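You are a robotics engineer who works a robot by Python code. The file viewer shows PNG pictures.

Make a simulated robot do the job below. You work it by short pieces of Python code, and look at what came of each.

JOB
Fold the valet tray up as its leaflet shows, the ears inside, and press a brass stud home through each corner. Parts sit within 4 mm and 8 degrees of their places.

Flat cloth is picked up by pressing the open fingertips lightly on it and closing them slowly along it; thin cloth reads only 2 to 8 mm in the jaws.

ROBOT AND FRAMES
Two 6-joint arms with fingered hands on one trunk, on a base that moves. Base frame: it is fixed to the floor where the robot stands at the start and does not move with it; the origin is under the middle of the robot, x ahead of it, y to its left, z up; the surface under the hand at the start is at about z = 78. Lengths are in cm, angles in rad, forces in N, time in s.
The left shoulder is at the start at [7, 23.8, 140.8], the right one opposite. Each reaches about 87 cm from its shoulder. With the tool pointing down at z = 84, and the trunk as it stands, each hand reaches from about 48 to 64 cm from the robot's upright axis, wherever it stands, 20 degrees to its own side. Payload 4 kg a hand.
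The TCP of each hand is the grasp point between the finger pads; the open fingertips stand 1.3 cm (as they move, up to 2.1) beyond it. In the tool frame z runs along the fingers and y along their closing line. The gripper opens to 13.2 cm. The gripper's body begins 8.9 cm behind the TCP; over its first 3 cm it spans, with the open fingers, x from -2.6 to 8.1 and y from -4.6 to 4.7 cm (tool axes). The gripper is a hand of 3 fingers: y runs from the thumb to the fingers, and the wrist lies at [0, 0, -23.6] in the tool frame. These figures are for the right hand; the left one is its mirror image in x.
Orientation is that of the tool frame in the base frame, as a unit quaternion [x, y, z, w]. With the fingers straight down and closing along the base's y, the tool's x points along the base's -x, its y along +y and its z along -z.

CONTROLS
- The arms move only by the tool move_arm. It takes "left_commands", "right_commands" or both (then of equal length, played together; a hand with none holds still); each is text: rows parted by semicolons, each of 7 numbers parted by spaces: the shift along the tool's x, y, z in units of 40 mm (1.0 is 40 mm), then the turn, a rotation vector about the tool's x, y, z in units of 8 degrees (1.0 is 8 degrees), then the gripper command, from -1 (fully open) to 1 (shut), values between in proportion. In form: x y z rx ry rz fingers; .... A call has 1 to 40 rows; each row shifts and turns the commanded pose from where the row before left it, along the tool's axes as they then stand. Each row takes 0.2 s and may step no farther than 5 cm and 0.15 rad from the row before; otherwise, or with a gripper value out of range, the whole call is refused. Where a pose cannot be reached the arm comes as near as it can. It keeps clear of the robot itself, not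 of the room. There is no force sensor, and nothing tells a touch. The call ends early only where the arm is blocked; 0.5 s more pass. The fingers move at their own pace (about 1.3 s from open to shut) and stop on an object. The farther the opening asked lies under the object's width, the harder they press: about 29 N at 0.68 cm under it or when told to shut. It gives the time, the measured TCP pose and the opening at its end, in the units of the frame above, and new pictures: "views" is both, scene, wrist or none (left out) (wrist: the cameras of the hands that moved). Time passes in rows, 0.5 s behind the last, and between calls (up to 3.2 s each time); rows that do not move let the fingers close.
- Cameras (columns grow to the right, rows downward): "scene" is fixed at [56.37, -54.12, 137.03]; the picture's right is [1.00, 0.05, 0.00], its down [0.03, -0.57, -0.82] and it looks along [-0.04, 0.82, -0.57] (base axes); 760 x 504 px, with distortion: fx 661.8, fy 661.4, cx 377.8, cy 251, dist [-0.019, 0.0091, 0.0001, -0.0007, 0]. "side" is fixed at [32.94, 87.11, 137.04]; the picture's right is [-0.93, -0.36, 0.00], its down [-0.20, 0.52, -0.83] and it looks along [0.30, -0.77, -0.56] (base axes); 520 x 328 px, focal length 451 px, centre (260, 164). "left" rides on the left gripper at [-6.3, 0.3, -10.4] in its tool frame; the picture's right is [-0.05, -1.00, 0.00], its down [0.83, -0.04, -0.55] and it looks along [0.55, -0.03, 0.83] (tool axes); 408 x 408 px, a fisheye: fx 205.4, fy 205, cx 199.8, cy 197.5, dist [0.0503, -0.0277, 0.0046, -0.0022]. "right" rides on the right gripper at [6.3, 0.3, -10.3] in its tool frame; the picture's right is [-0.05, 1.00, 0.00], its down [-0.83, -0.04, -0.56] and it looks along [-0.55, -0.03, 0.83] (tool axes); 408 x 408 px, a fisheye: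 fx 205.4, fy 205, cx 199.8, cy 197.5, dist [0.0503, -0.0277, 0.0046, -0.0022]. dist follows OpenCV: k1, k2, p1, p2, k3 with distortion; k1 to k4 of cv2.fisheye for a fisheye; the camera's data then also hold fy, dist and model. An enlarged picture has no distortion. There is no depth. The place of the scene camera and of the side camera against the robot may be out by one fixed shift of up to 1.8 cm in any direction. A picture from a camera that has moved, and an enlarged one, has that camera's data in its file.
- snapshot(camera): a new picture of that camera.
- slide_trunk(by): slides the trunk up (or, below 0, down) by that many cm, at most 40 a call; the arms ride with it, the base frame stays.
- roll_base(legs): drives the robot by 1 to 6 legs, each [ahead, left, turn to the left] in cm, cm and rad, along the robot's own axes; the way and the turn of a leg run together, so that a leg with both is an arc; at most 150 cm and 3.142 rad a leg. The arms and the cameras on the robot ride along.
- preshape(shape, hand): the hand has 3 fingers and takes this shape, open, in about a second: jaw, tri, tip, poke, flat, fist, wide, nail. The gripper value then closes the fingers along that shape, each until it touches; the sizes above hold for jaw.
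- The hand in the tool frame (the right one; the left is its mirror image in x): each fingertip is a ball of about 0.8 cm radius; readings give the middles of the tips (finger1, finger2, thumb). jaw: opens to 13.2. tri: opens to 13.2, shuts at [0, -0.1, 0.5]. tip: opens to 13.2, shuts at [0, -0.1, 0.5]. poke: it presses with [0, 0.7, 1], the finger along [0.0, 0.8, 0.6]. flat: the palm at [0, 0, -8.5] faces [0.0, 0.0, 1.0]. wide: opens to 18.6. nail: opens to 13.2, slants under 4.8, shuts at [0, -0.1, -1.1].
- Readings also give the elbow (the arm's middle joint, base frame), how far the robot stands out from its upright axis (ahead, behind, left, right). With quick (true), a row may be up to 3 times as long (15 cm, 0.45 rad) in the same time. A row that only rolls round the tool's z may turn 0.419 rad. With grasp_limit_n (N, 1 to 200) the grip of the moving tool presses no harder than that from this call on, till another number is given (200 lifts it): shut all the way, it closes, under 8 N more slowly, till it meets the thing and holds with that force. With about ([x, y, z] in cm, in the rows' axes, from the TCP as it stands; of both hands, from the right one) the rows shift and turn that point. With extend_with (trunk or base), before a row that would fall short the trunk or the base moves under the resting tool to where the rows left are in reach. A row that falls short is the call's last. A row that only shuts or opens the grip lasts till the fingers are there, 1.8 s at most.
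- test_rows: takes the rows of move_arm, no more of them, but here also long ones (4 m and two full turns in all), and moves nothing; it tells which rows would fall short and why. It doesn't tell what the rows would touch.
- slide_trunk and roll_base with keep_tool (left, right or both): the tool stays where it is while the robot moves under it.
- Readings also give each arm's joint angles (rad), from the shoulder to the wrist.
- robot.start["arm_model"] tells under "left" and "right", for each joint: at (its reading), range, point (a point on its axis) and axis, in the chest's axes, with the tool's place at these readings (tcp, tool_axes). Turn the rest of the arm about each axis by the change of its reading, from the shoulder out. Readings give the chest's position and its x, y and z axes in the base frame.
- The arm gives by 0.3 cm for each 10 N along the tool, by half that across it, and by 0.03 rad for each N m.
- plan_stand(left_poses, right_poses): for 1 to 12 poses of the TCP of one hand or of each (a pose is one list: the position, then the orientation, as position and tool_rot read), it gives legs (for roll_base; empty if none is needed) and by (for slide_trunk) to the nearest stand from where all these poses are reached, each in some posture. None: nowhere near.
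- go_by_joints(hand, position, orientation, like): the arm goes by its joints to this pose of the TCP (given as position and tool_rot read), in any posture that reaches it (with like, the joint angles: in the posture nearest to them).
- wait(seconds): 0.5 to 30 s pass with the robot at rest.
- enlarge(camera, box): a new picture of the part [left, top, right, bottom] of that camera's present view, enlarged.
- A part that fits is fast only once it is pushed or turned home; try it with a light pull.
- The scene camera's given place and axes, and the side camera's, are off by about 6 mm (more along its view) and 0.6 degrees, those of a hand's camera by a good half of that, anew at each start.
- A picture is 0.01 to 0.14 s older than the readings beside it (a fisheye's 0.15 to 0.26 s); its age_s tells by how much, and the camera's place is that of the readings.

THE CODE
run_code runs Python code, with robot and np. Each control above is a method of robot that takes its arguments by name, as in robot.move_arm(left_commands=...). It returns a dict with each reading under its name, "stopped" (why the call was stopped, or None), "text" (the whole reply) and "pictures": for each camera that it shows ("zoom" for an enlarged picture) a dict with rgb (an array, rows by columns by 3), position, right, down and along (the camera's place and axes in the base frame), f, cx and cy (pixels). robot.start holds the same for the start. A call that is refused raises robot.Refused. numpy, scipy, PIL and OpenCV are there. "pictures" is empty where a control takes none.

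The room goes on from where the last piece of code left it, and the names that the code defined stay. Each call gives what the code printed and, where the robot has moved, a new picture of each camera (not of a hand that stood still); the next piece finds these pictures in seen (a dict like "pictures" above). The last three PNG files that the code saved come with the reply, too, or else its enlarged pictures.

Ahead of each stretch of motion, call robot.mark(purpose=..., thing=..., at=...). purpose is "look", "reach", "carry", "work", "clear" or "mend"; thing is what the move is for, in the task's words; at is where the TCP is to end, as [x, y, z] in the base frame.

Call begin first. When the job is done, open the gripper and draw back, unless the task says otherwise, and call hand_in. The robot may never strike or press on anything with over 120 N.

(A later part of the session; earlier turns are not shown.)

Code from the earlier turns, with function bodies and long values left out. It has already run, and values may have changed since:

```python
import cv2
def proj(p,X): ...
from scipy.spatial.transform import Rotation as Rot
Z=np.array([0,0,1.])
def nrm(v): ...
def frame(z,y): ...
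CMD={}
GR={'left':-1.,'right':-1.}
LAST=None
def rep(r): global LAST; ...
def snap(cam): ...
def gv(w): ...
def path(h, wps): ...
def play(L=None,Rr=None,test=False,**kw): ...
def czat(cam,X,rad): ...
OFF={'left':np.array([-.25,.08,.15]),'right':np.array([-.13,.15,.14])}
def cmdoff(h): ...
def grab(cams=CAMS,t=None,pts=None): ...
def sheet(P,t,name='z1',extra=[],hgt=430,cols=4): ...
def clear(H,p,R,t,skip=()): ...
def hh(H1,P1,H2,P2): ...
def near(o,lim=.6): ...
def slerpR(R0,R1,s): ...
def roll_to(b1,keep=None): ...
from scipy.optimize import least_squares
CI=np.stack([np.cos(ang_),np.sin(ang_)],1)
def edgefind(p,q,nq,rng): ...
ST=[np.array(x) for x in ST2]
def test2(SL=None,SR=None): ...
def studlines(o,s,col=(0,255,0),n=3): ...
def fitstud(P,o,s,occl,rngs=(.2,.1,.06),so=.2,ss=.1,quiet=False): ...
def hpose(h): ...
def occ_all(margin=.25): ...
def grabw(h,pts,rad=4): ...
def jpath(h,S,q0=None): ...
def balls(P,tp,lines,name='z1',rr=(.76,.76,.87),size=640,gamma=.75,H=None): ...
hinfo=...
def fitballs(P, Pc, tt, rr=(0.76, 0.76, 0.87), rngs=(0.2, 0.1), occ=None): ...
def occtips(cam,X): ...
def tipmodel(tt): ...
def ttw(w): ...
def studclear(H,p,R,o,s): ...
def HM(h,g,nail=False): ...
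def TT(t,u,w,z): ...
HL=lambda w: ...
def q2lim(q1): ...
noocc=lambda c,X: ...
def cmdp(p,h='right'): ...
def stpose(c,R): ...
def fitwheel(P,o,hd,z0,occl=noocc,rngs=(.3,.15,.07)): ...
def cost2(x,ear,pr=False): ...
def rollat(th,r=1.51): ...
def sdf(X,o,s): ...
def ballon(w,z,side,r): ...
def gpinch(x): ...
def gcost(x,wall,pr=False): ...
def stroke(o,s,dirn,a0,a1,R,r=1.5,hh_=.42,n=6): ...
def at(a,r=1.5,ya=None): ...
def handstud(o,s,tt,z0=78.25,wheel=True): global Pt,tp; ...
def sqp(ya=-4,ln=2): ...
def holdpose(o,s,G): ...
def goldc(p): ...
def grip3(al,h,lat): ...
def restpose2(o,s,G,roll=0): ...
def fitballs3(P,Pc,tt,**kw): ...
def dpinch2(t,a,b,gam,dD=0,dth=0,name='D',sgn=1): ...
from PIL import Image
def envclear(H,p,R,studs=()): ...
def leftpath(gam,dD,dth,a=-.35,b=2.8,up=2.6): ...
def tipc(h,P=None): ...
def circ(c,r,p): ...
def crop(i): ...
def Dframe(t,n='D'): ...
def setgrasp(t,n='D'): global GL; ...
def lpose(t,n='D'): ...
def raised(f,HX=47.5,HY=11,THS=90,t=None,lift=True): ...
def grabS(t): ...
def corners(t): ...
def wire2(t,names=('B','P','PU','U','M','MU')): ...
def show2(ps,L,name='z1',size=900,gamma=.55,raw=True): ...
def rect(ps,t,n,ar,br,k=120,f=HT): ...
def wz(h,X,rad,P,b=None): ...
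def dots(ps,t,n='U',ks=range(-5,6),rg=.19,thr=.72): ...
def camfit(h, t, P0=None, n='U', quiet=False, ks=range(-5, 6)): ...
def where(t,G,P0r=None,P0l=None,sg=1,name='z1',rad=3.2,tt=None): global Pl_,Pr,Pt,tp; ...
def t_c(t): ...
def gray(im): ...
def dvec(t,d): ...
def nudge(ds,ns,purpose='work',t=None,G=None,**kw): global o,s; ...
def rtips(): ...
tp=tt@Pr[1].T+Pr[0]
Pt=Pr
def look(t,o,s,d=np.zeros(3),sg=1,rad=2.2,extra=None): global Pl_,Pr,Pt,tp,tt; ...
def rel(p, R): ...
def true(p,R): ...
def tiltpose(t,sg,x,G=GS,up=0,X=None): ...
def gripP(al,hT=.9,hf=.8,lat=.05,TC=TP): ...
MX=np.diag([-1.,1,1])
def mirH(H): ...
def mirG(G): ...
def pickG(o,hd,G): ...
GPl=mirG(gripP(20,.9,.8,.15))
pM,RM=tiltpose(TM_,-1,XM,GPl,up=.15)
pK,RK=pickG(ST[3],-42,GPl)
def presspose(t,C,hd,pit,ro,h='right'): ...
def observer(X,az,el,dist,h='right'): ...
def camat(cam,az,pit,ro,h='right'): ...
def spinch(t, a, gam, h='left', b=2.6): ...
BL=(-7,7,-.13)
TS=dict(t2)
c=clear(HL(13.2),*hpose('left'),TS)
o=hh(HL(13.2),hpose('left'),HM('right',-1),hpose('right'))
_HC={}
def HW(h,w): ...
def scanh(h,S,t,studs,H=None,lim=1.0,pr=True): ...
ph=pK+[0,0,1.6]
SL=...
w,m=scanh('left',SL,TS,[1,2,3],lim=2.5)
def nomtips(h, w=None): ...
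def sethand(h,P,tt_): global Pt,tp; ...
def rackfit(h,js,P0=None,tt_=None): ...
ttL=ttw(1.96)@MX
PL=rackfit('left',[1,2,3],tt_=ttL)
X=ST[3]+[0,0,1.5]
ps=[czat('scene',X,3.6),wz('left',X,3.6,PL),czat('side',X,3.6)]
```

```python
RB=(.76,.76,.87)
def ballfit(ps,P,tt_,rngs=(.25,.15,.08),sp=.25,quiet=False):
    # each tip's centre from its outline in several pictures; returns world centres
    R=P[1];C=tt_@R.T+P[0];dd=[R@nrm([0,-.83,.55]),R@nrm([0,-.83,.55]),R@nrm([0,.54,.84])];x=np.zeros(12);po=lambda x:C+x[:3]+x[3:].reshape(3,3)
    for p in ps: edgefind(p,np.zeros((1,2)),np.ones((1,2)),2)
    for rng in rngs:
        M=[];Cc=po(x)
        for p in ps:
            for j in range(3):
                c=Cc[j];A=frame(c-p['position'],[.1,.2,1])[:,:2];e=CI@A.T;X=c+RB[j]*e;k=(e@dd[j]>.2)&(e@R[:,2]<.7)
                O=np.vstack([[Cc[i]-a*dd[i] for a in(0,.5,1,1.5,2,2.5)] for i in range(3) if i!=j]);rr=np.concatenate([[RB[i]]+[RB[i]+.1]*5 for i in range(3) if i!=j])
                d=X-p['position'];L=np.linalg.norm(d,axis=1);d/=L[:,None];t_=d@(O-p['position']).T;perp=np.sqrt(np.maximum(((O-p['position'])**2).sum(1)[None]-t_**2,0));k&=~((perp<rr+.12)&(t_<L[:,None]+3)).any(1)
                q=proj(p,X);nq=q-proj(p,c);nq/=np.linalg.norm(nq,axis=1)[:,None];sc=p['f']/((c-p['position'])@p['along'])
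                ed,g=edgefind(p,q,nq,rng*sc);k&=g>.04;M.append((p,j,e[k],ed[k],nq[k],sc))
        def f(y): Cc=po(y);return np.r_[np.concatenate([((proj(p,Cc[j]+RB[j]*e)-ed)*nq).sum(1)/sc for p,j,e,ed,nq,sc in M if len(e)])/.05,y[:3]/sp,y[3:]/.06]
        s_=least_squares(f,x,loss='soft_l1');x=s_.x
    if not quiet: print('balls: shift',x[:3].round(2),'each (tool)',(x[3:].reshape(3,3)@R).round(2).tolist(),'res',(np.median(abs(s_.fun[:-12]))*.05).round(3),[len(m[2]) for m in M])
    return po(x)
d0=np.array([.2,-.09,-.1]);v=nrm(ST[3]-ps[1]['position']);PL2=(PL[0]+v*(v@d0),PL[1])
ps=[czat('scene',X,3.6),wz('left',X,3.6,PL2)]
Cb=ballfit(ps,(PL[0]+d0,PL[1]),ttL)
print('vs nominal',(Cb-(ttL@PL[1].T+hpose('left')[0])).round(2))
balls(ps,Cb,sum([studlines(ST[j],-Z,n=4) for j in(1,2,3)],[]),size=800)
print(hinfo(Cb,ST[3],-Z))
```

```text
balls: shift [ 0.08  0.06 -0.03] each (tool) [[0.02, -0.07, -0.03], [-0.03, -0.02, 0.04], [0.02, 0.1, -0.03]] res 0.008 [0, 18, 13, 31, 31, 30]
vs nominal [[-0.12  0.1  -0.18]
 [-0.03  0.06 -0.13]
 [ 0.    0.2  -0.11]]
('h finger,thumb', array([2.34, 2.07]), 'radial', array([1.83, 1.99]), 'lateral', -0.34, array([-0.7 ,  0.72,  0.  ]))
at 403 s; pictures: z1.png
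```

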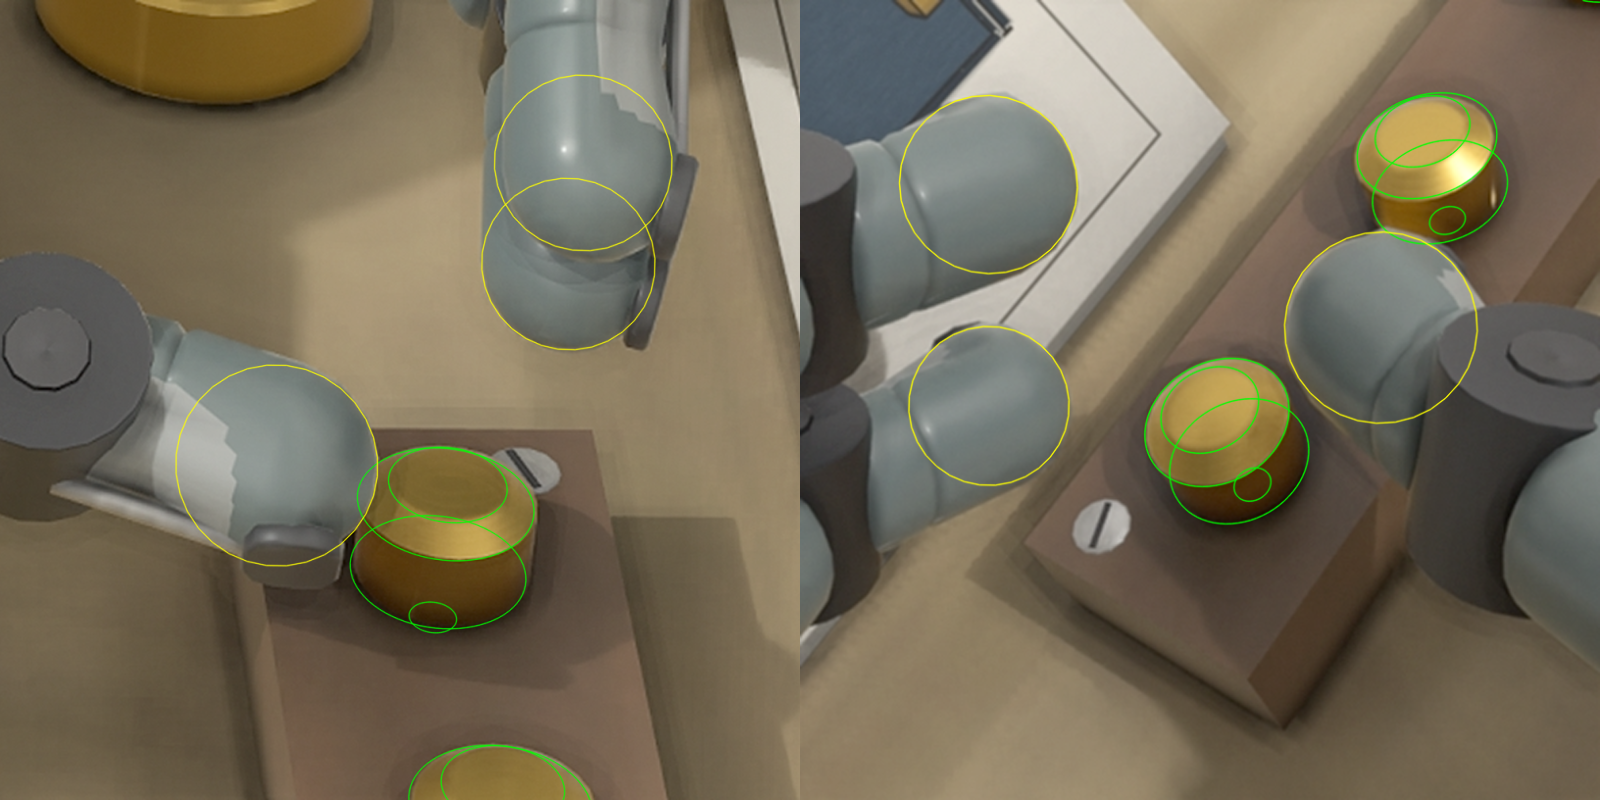

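```python
sh=(Cb-(ttL@PL[1].T+hpose('left')[0]))[1:].mean(0);OFF['left']=OFF['left']+sh;print(OFF['left'])
pg=pK+[0,0,.33]
SL=path('left',[(2,cmdp(pg+[0,0,.9],'left'),RK,gv(1.9)),(3,cmdp(pg,'left'),RK,gv(1.55)),(2,None,None,None)])
for p,R,g in SL: print(studclear(HW('left',(1-g)*6.6),p+OFF['left'],R,ST[3],-Z),end=' ')
w,m=scanh('left',SL,TS,[1,2],lim=.4)
def pickview(h,j,w=None,extra=[]):
    global Cb,PL
    w=LAST[h+'_grip_width'] if w is None else w;tt_=ttw(w)@(MX if h=='left' else np.eye(3));P0=hpose(h);sethand(h,P0,tt_);X=ST[j]+[0,0,.8]
    p=wz(h,X,2.8,P0);o,s=fitstud([p],ST[j],-Z,occtips,rngs=(.3,.15,.08,.05),so=.5,ss=.02,quiet=True);v=nrm(X-p['position']);d=ST[j]-o;d-=v*(v@d);PL=(P0[0]+d,P0[1]);print('camera shift',d.round(2))
    ps=[czat('scene',X,2.8),wz(h,X,2.8,PL)];Cb=ballfit(ps,P0,tt_,rngs=(.2,.12,.08));balls(ps,Cb,studlines(ST[j],-Z,n=4),size=800);print(hinfo(Cb,ST[j],-Z))
    return (Cb-(tt_@P0[1].T+P0[0]))[1:].mean(0)
if w>.15 and test2(SL):
    robot.mark(purpose='reach',thing='second brass stud',at=[float(v) for v in pK])
    play(SL,None);sh=pickview('left',3);print(sh)
```

```text
[ 0.03562546  0.01032538 -0.17369744]
(0.9, 'Tball') (0.84, 'Tball') (0.63, 'Tball') (0.38, 'f-1ball') (0.22, 'f-1ball') (0.22, 'f-1ball') (0.22, 'f-1ball') 3 {'rack': (0.37, 'Tnail')}
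4 {'rack': (0.18, 'Tnail')}
5 {'rack': (0.18, 'Tnail')}
6 {'rack': (0.18, 'Tnail')}
least clearance 0.18 margin 0.3
t 405.3 stopped None base [-7.54, 6.85, -0.133] chest [-7.06, 7.04, 124.8]
left [65.54 14.15 81.34] err [-0.02 -0.17 -0.08] rot [0.1 0.3 0. ] w 1.47 [[-1.25, 1.64, 0.68], [1.25, 1.63, 0.47], [-0.08, -1.68, 0.4]] [0.393, 0.113, 0.0, 1.052, 1.258, -0.675, -0.147]
right [36.37 -0.2  91.48] err [ 0.72 -0.61  0.28] rot [0.3 0.2 0.5] w 13.19 [[1.17, 7.48, 0.52], [-1.2, 7.39, 0.53], [0.03, -7.61, 0.5]] [-0.105, -0.054, 0.0, 1.99, 1.1, -1.436, 0.393]
camera shift [-0.13 -0.13 -0.05]
balls: shift [-0.05 -0.08  0.07] each (tool) [[0.03, -0.04, -0.02], [-0.03, -0.01, 0.04], [-0.01, 0.04, -0.02]] res 0.01 [0, 18, 13, 31, 31, 30]
('h finger,thumb', array([1.28, 1.19]), 'radial', array([1.47, 1.91]), 'lateral', -0.12, array([-0.71,  0.71,  0.  ]))
[-0.0327164  -0.08225144  0.08771571]
at 405 s; pictures: scene, left, side, z1.png
```

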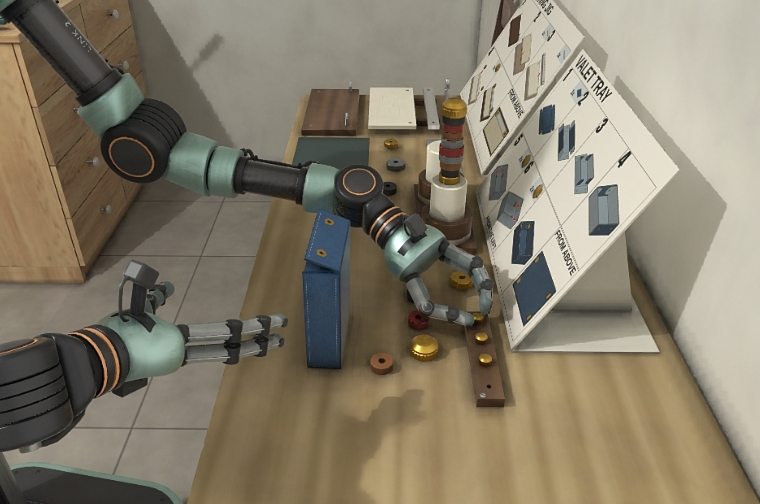

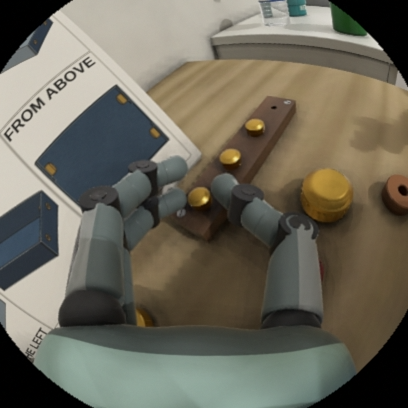

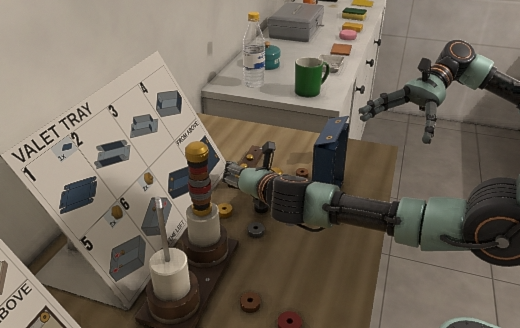

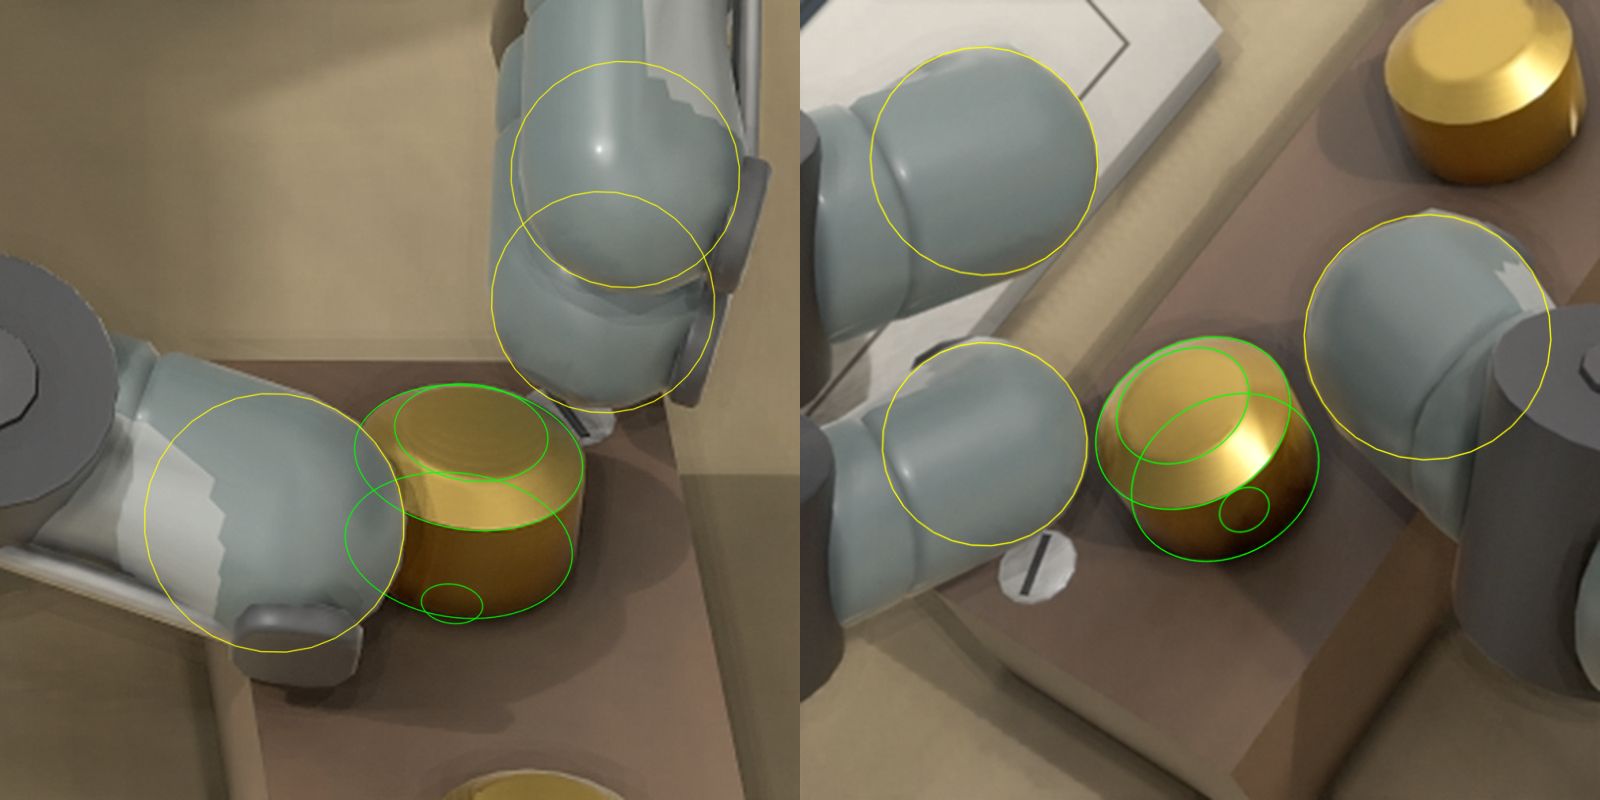

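```python
OFF['left']=OFF['left']+sh
p0,R0=CMD['left'];d1=np.array([.71,.71,0])*.18;d2=d1+[0,0,-.38]
SL=path('left',[(1,p0+d1,None,None),(2,p0+d2,None,None)])
SL=SL[:2]+[(p0+d2,R0,1)]*4
if test2(SL):
    robot.mark(purpose='reach',thing='second brass stud',at=[float(v) for v in p0+d2+OFF['left']])
    play(SL,None,grasp_limit_n=4);r_=np.array(LAST['left_fingertips']);print('pair',np.linalg.norm(r_[1]-r_[2]));sh=pickview('left',3,w=1.05);print(sh)
```

```text
t 406.8 stopped None base [-7.54, 6.85, -0.133] chest [-7.14, 6.95, 124.8]
left [65.71 14.24 81.  ] err [ 0.02 -0.21 -0.04] rot [ 0.2  0.3 -0.1] w 0.47 [[-1.24, 0.47, 0.42], [1.18, 1.38, 0.6], [-0.03, -1.18, 0.39]] [0.403, 0.113, 0.0, 1.025, 1.279, -0.672, -0.173]
right [36.35 -0.22 91.48] err [ 0.7  -0.63  0.28] rot [0.3 0.2 0.5] w 13.19 [[1.17, 7.48, 0.52], [-1.2, 7.39, 0.53], [0.03, -7.61, 0.5]] [-0.105, -0.054, 0.0, 1.99, 1.1, -1.436, 0.393]
pair 2.839330907097656
camera shift [-0.16 -0.16 -0.06]
balls: shift [-0.09  0.07  0.24] each (tool) [[0.05, 0.02, -0.03], [-0.11, -0.16, -0.01], [0.02, 0.12, 0.09]] res 0.019 [0, 17, 13, 6, 30, 29]
('h finger,thumb', array([1.12, 1.11]), 'radial', array([1.3 , 1.45]), 'lateral', -0.18, array([-0.75,  0.66,  0.  ]))
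[-0.07851144  0.00999821  0.25894586]
at 407 s; pictures: scene, left, side, z1.png
```

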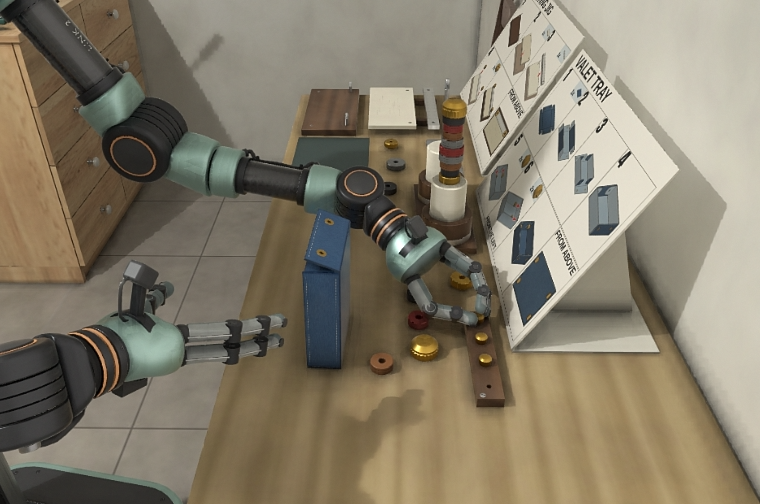

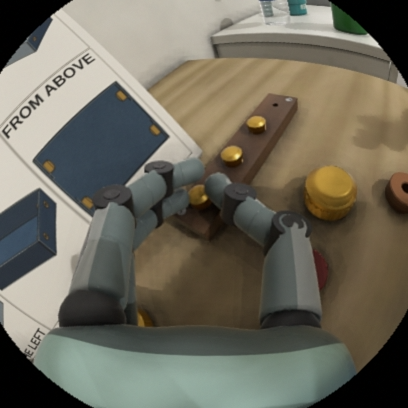

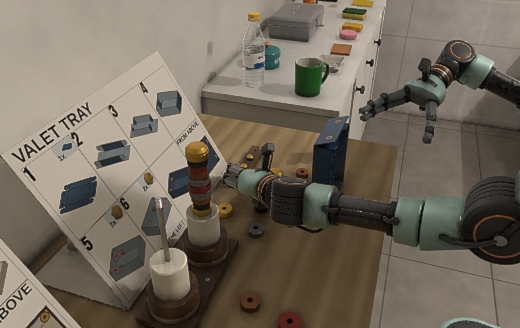

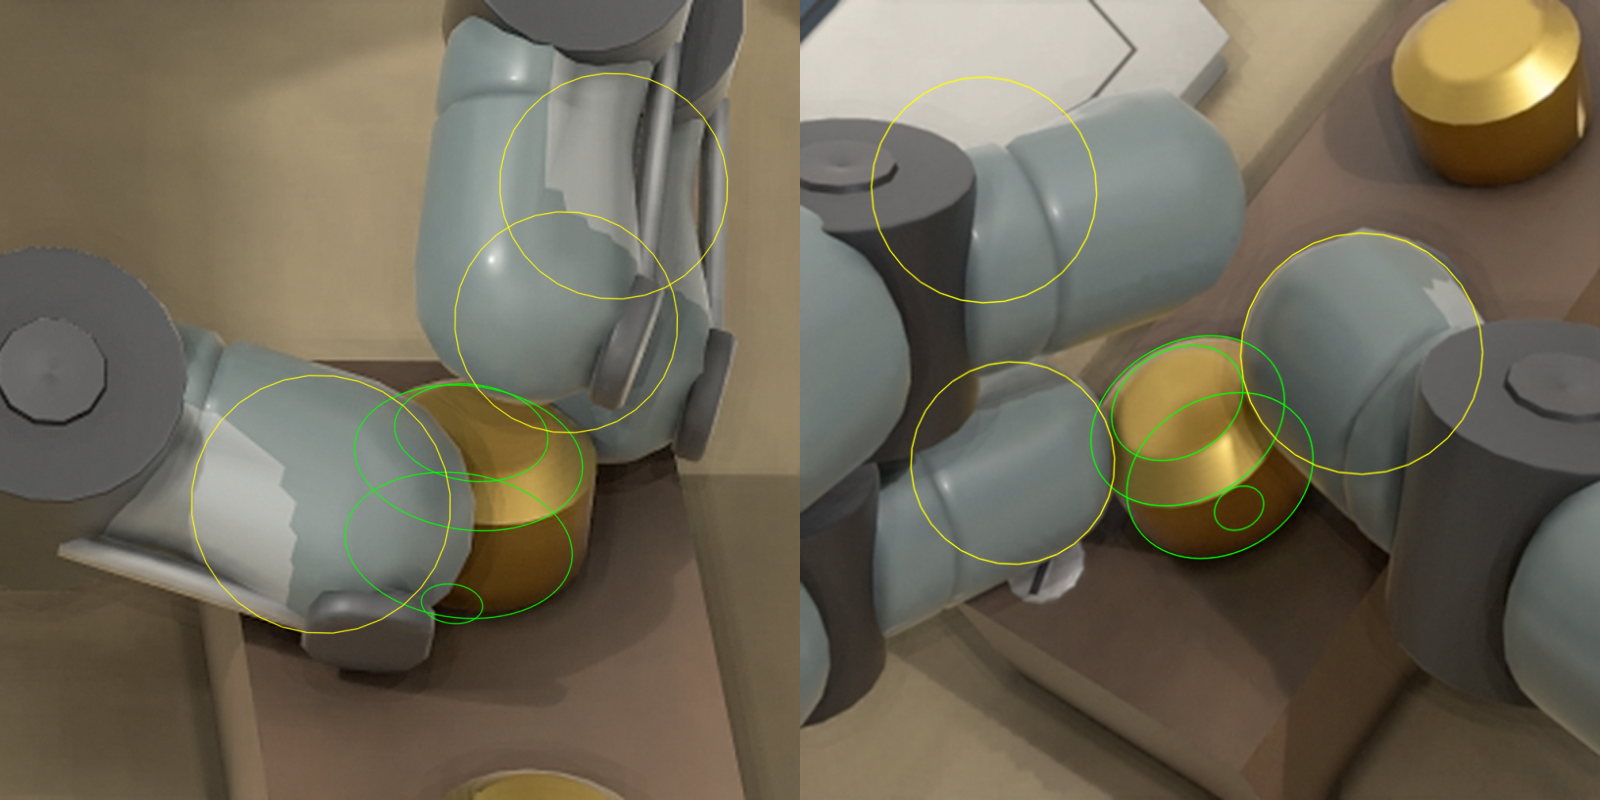

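```python
def gripview(h,o,s,cams=('scene',),camfix=None,rad=2.6,P0=None):
    # tips and stud from the hand's camera and the fixed ones; returns the grip in the hand camera's (nominal) tool frame
    global Cb,PL
    tt_=np.array(LAST[h+'_fingertips']);P0=P0 or hpose(h);PL=camfix or P0;sethand(h,P0,tt_);X=o-.6*s
    ps=[czat(c,X,rad) for c in cams]+[wz(h,X,rad,PL)];Cb=ballfit(ps,P0,tt_,rngs=(.2,.12,.08));globals()['tp']=Cb
    o,s=fitstud(ps,o,s,occtips,rngs=(.15,.08,.05),so=.2,ss=.1);balls(ps,Cb,studlines(o,s,n=4),size=800 if len(ps)<3 else 620);print(hinfo(Cb,o,s),'s',s.round(3),'o',o.round(2));return o,s
o,s=gripview('left',ST[3]+[.05,.05,0],-Z,camfix=(hpose('left')[0]+[-.12,-.08,-.08],hpose('left')[1]));print(o-ST[3])
```

```text
balls: shift [-0.06  0.01  0.06] each (tool) [[0.1, 0.02, 0.04], [-0.08, -0.06, -0.09], [-0.01, 0.01, 0.01]] res 0.024 [12, 8, 13, 30, 25, 30]
stud fit: shift [ 0.04  0.04 -0.08] tilt deg [-1.1 -3.5] res 0.011 [51, 68]
('h finger,thumb', array([1.12, 1.09]), 'radial', array([1.27, 1.49]), 'lateral', -0.13, array([-0.73,  0.69, -0.04])) s [-0.004 -0.063 -0.998] o [66.18 14.33 79.33]
[ 0.09067014  0.03823891 -0.07537259]
at 407 s; pictures: z1.png
```

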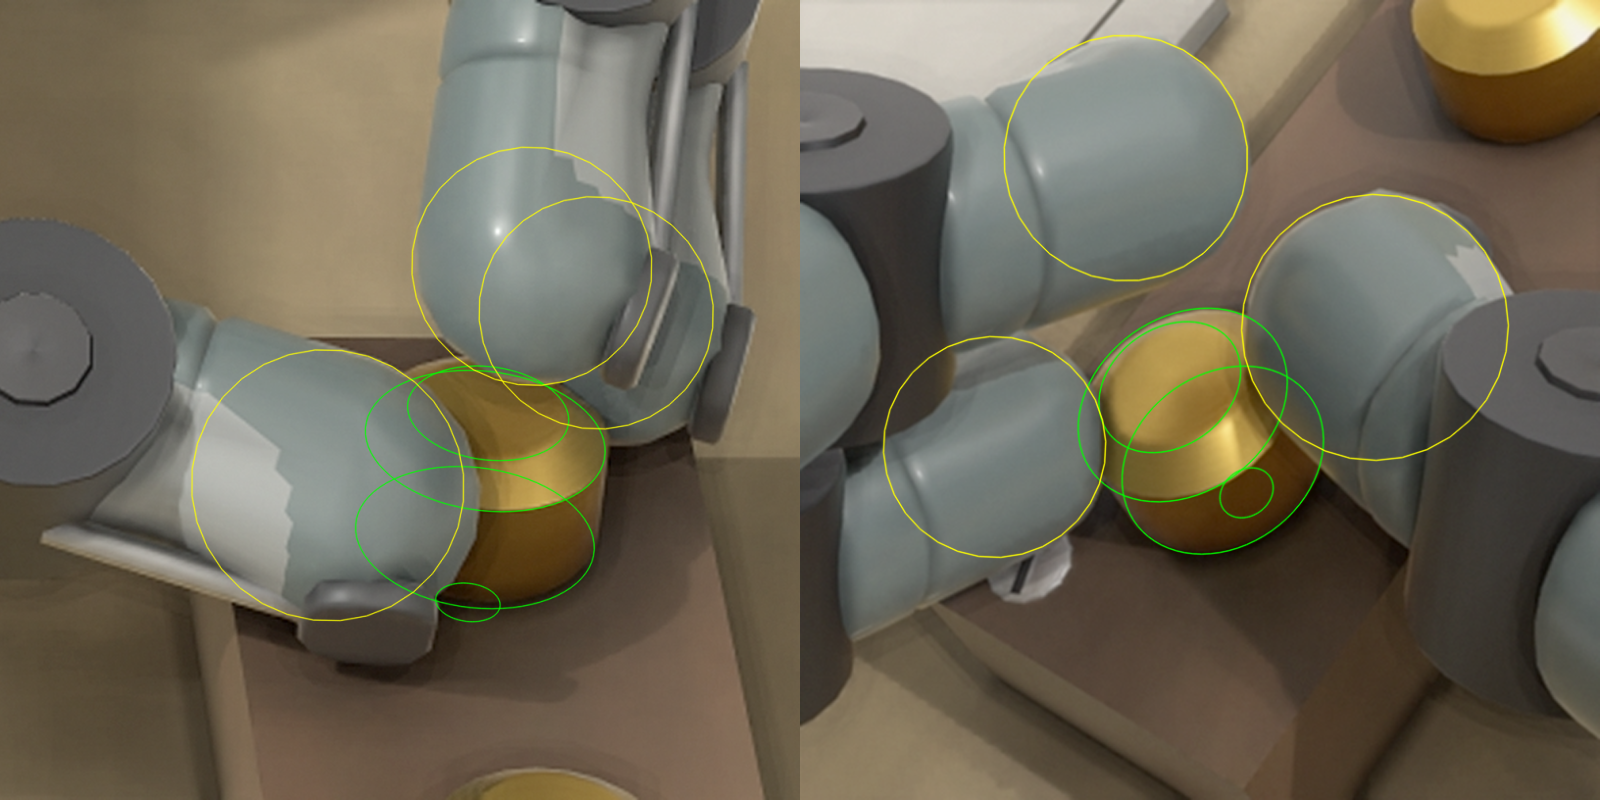

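```python
p0,R0=CMD['left'];o_c=ST[3]+[0,0,.85];Q=Rot.from_rotvec(np.radians(2)*nrm(R0[:,2]*[1,1,0])).as_matrix()
print('thumb moves',(Q@(R0@np.array([0,-1.2,.4])+p0+OFF['left']-o_c)-(R0@np.array([0,-1.2,.4])+p0+OFF['left']-o_c)).round(2))
p1=o_c-OFF['left']+Q@(p0+OFF['left']-o_c)+[0,0,-.14];R1=Q@R0
SL=path('left',[(2,p1,R1,1)]);SL=[(p,R,gv(.2)) for p,R,g in SL]+[(p1,R1,gv(.2))]*2
if test2(SL):
    robot.mark(purpose='reach',thing='second brass stud',at=[float(v) for v in p1+OFF['left']])
    play(SL,None);r_=np.array(LAST['left_fingertips']);print('pair',np.linalg.norm(r_[1]-r_[2]))
    o,s=gripview('left',ST[3]+[.07,.05,0],-Z,camfix=(hpose('left')[0]+[-.12,-.08,-.0],hpose('left')[1]));print(o-ST[3])
```

```text
thumb moves [-0.   -0.   -0.05]
t 407.7 stopped None base [-7.54, 6.85, -0.133] chest [-7.15, 6.96, 124.8]
left [65.67 14.21 80.96] err [-0.01 -0.22  0.06] rot [ 0.   0.4 -0.1] w 0.47 [[-1.24, 0.47, 0.42], [1.18, 1.38, 0.6], [-0.03, -1.18, 0.39]] [0.396, 0.108, 0.0, 1.033, 1.271, -0.66, -0.197]
right [36.35 -0.2  91.49] err [ 0.7  -0.61  0.29] rot [0.3 0.2 0.5] w 13.19 [[1.17, 7.48, 0.52], [-1.2, 7.39, 0.53], [0.03, -7.61, 0.5]] [-0.103, -0.054, 0.0, 1.988, 1.1, -1.436, 0.393]
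pair 2.839330907097656
balls: shift [-0.02  0.    0.06] each (tool) [[0.04, 0.01, -0.04], [-0.01, -0.04, 0.02], [-0.03, 0.04, 0.02]] res 0.027 [15, 9, 13, 31, 25, 30]
stud fit: shift [ 0.03  0.09 -0.09] tilt deg [-0.9 -2.1] res 0.011 [51, 65]
('h finger,thumb', array([0.93, 0.98]), 'radial', array([1.3 , 1.46]), 'lateral', -0.02, array([-0.71,  0.7 , -0.03])) s [ 0.002 -0.041 -0.999] o [66.19 14.39 79.31]
[ 0.09923553  0.1026855  -0.0908695 ]
at 408 s; pictures: scene, side, z1.png
```

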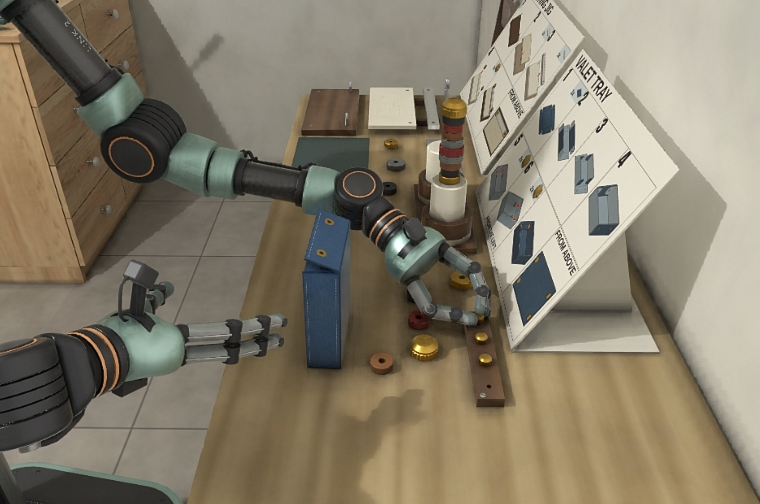

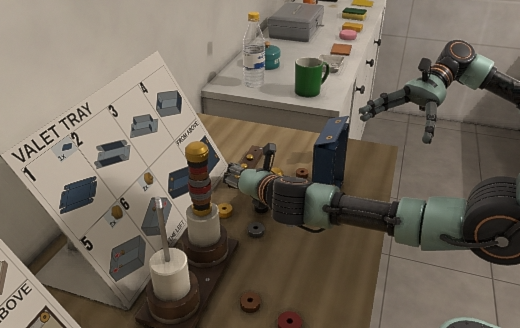

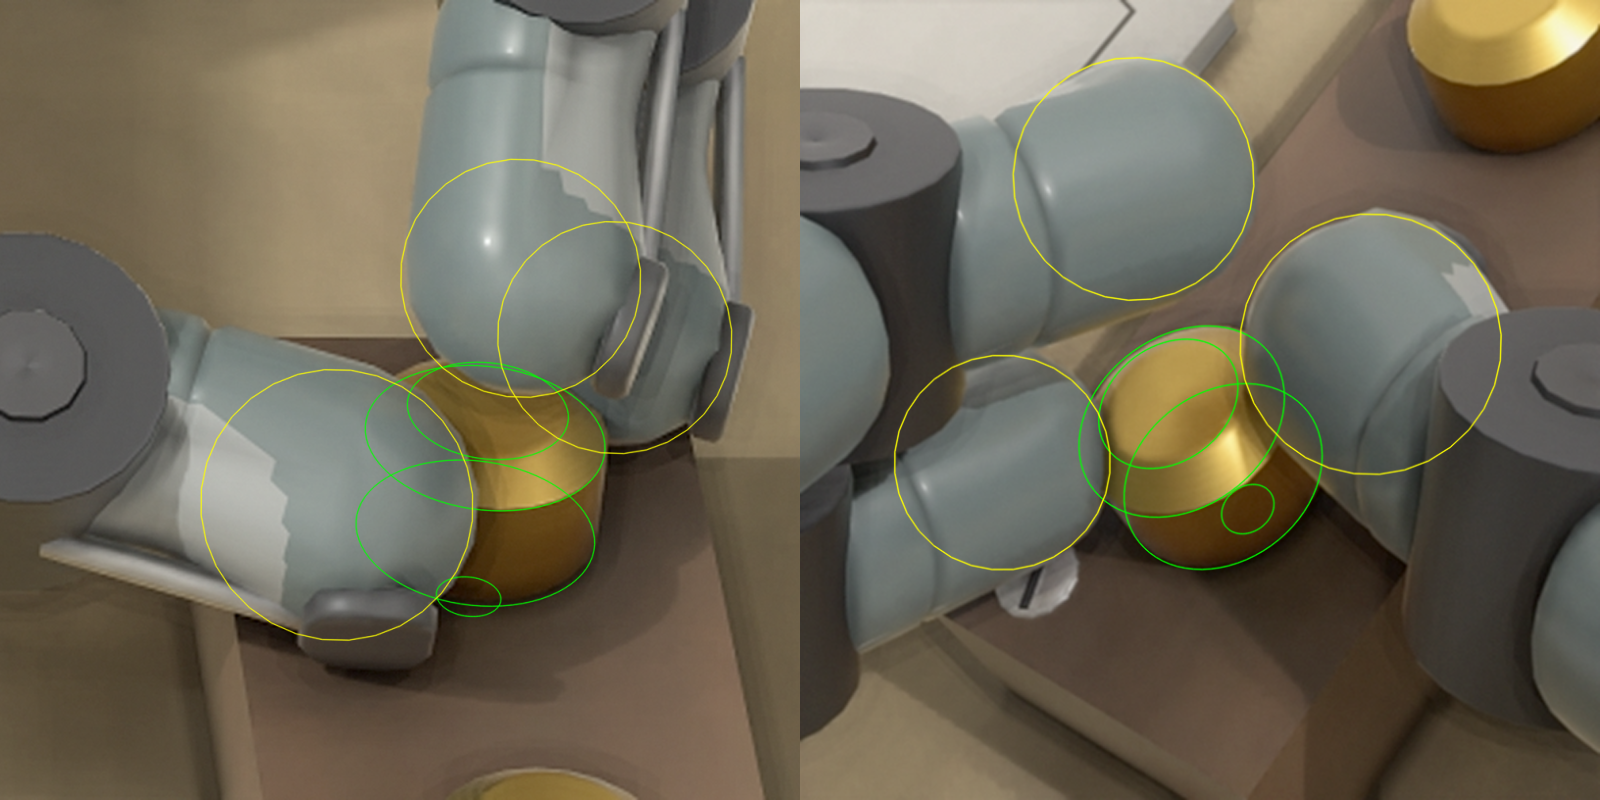

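```python
p0,R0=CMD['left'];SL=path('left',[(2,p0+[0,0,.52],None,None),(1,None,None,None)])
if test2(SL):
    robot.mark(purpose='carry',thing='second brass stud',at=[float(v) for v in pM])
    play(SL,None);r_=np.array(LAST['left_fingertips']);print('pair',np.linalg.norm(r_[1]-r_[2]))
    o,s=gripview('left',ST[3]+[.07,.05,.38],-Z,camfix=(hpose('left')[0]+[-.12,-.08,-.0],hpose('left')[1]));print(o-ST[3])
```

```text
t 408.4 stopped None base [-7.54, 6.85, -0.133] chest [-7.09, 6.97, 124.8]
left [65.64 14.34 81.37] err [-0.04 -0.09 -0.05] rot [ 0.   0.4 -0.1] w 0.47 [[-1.24, 0.47, 0.42], [1.18, 1.38, 0.6], [-0.03, -1.18, 0.39]] [0.389, 0.11, 0.0, 1.058, 1.25, -0.665, -0.169]
right [36.38 -0.2  91.49] err [ 0.73 -0.61  0.29] rot [0.3 0.2 0.5] w 13.19 [[1.17, 7.48, 0.52], [-1.2, 7.39, 0.53], [0.03, -7.61, 0.5]] [-0.105, -0.054, 0.0, 1.99, 1.1, -1.436, 0.394]
pair 2.839330907097656
balls: shift [-0.02 -0.02  0.06] each (tool) [[0.1, -0.02, 0.03], [-0.06, -0.03, -0.05], [-0.02, 0.02, 0.02]] res 0.018 [15, 6, 13, 31, 24, 30]
stud fit: shift [ 0.06  0.02 -0.08] tilt deg [-0.6  1. ] res 0.01 [52, 69]
('h finger,thumb', array([1.06, 1.15]), 'radial', array([1.32, 1.46]), 'lateral', -0.11, array([-0.72,  0.7 , -0.  ])) s [ 0.015  0.013 -1.   ] o [66.23 14.37 79.7 ]
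[0.13888342 0.07999433 0.29750191]
at 408 s; pictures: scene, left, side, z1.png
```

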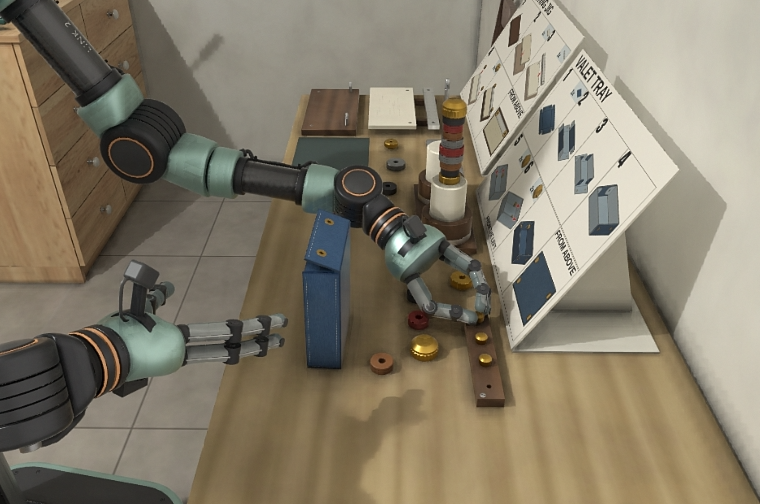

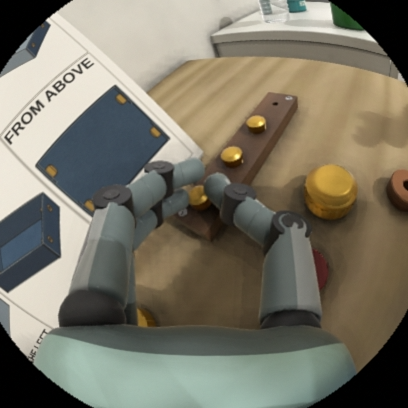

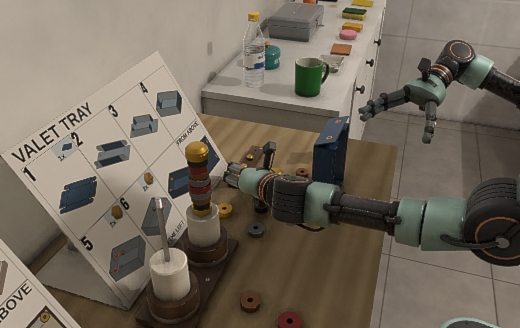

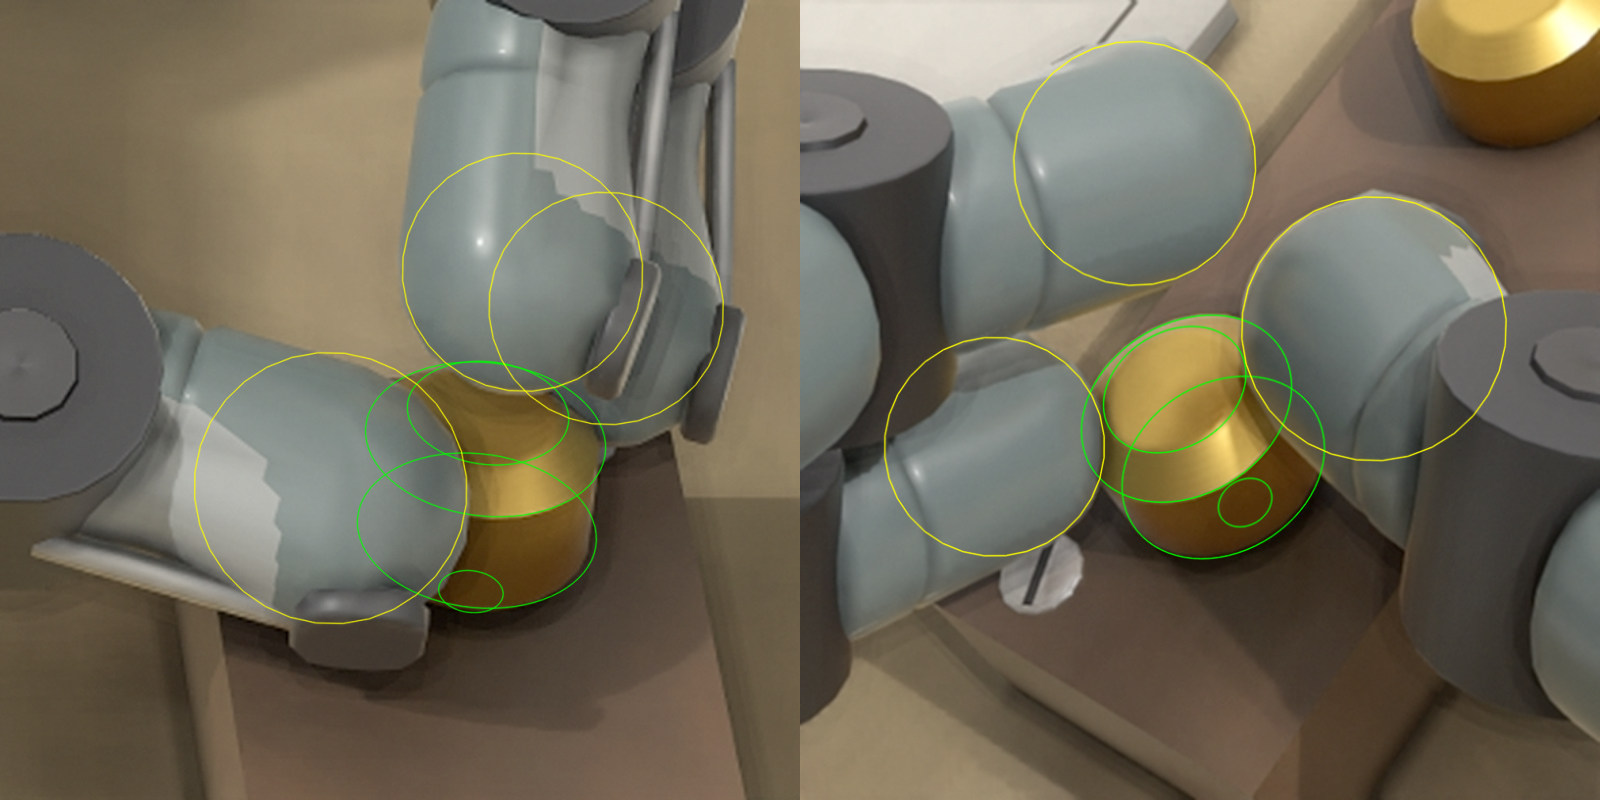

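```python
def lz(h): return robot.enlarge(camera=h,box=[165,165,233,233])['pictures']['zoom']['rgb']
def creep(a,b):
    g=[cv2.GaussianBlur(i.astype(np.float32)[...,0]-i[...,2],(0,0),1.2) for i in(a,b)];m=((g[0]>40)&(g[1]>40)).astype(np.uint8);m=cv2.dilate(m,np.ones((9,9)))
    n,lab=cv2.connectedComponents(m);m=(lab==lab[lab.shape[0]//2-10:lab.shape[0]//2+30,lab.shape[1]//2-10:lab.shape[1]//2+10].max()).astype(np.uint8)
    cc,W=cv2.findTransformECC(g[0],g[1],np.eye(2,3,dtype=np.float32),cv2.MOTION_TRANSLATION,(3,100,1e-6),m,1);return W[:,2]*12/(205*6)
a=lz('left');r=robot.wait(seconds=1.5);rep(r);b=lz('left');print('creep cm',creep(a,b))
Image.fromarray(np.hstack([a,b,np.clip(128+4*(a.astype(int)-b),0,255).astype(np.uint8)])).save('z1.png')
```

```text
t 409.9 stopped None base [-7.54, 6.85, -0.133] chest [-7.09, 6.97, 124.8]
left [65.66 14.34 81.36] err [-0.02 -0.09 -0.06] rot [ 0.   0.4 -0. ] w 0.47 [[-1.24, 0.47, 0.42], [1.18, 1.38, 0.6], [-0.03, -1.18, 0.39]] [0.391, 0.11, 0.0, 1.054, 1.251, -0.665, -0.169]
right [36.37 -0.2  91.48] err [ 0.72 -0.61  0.28] rot [0.3 0.2 0.5] w 13.19 [[1.17, 7.48, 0.52], [-1.2, 7.39, 0.53], [0.03, -7.61, 0.5]] [-0.105, -0.054, 0.0, 1.99, 1.1, -1.436, 0.394]
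creep cm [0.00269755 0.0025779 ]
at 410 s; pictures: scene, side, z1.png
```

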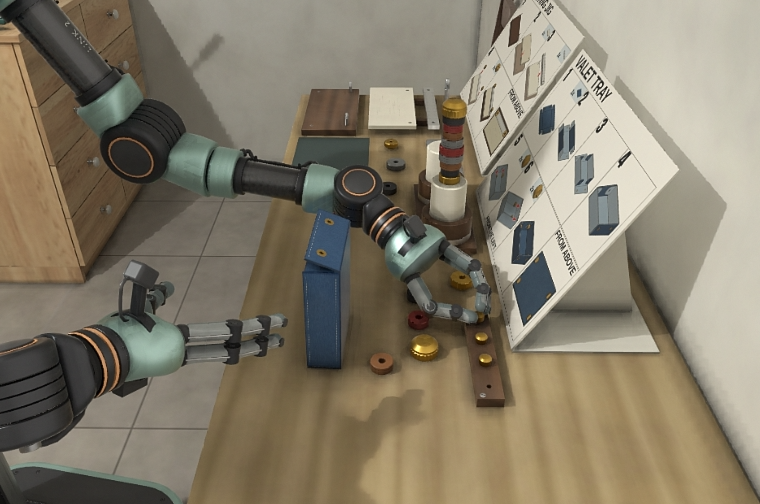

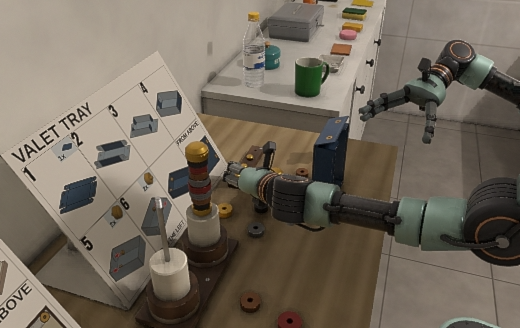

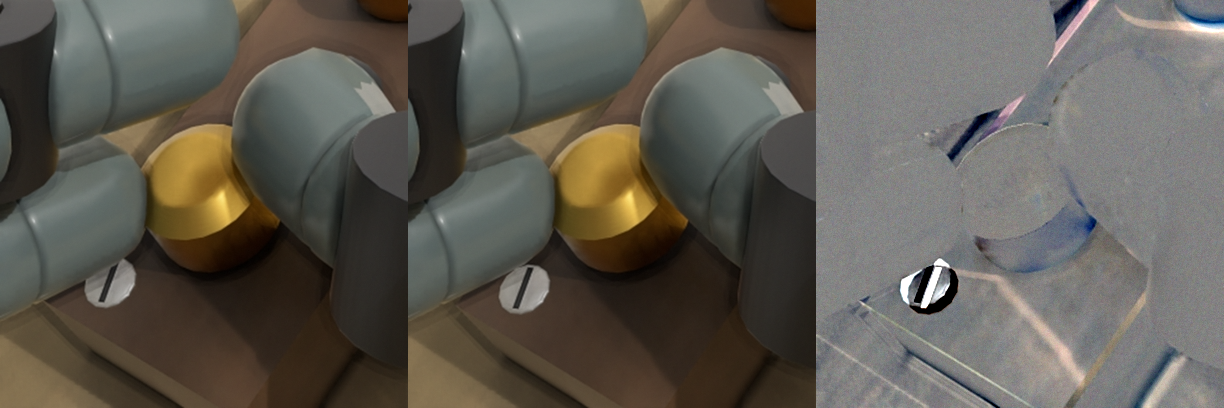

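```python
ttL=np.array(LAST['left_fingertips']);OFF['left']=np.array([0,-.08,-.04])
PL=rackfit('left',[1,2],tt_=ttL);v=nrm(ST[3]-PL[0]-PL[1]@[-6.3,.3,-10.3]);d=PL[0]-hpose('left')[0];d-=v*(v@d);PL=(hpose('left')[0]+d,PL[1]);print(d.round(2))
o,s=gripview('left',ST[3]+[.07,.05,.42],-Z,camfix=PL);print(o-ST[3])
GLs=(PL[1].T@(o-PL[0]),PL[1].T@s,None);print(GLs,GPl)
dL=PL[1].T@(Cb-(ttL@PL[1].T+PL[0])).mean(0);print('fingers against the camera frame',dL.round(2))
OCC=occ_all();P=grab(('scene','side'),TS,[TT(TS,5,0,2),TT(TS,-5,0,2)])+grabw('right',[TT(TS,5,0,2),TT(TS,-4,0,2)],6)
t2=fit2(P,['cx','cy','z','th','pit','D'],dict(TS,rx=0,pit=90),rngs=(.4,.25,.15,.1))[0];corners(t2)
sheet(P,t2,name='z2',cols=3,hgt=480)
```

```text
1 stud seen off by [0.15 0.07 0.05] along -0.12
2 stud seen off by [0.15 0.07 0.06] along -0.09
hand shift [-0.15 -0.07 -0.05]
[-0.14 -0.07 -0.08]
balls: shift [-0.03 -0.   -0.01] each (tool) [[0.08, -0.01, 0.02], [-0.1, -0.05, -0.11], [0.0, 0.03, 0.05]] res 0.015 [15, 5, 13, 31, 24, 30]
stud fit: shift [ 0.04  0.04 -0.14] tilt deg [-0.4 -0.5] res 0.006 [51, 69]
('h finger,thumb', array([1.14, 1.09]), 'radial', array([1.27, 1.45]), 'lateral', -0.1, array([-0.74,  0.68, -0.01])) s [ 0.004 -0.011 -1.   ] o [66.2  14.37 79.68]
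[0.11226309 0.08175301 0.2815348 ]
(array([ 1.45604931, -0.120294  ,  0.96413484]), array([ 0.84467664, -0.40276481,  0.35256471]), None) (array([ 1.30607946, -0.23143729,  0.88961265]), array([ 0.86438695, -0.36757899,  0.34310477]), None)
fingers against the camera frame [-0.02  0.14 -0.01]
{'cx': 48.87, 'cy': 11.01, 'z': 85.75, 'th': 89.03, 'pit': 89.08, 'D': 68.95} {'M': 357, 'MD': 61, 'U': 50, 'D': 211, 'P': 199, 'PD': 13, 'PU': 37, 'MU': 20} med res mm 0.17 {'right': [0.04, -0.23, 0.32], 'scene': [-0.02, 0.0, 0.1], 'side': [0.01, -0.1, 0.04]}
U corners (outer face) [array([48.84, 16.52, 78.15]), array([44.64, 16.59, 78.22]), array([48.66,  5.52, 78.15]), array([44.46,  5.59, 78.22])]
at 410 s; pictures: z1.png, z2.png
```

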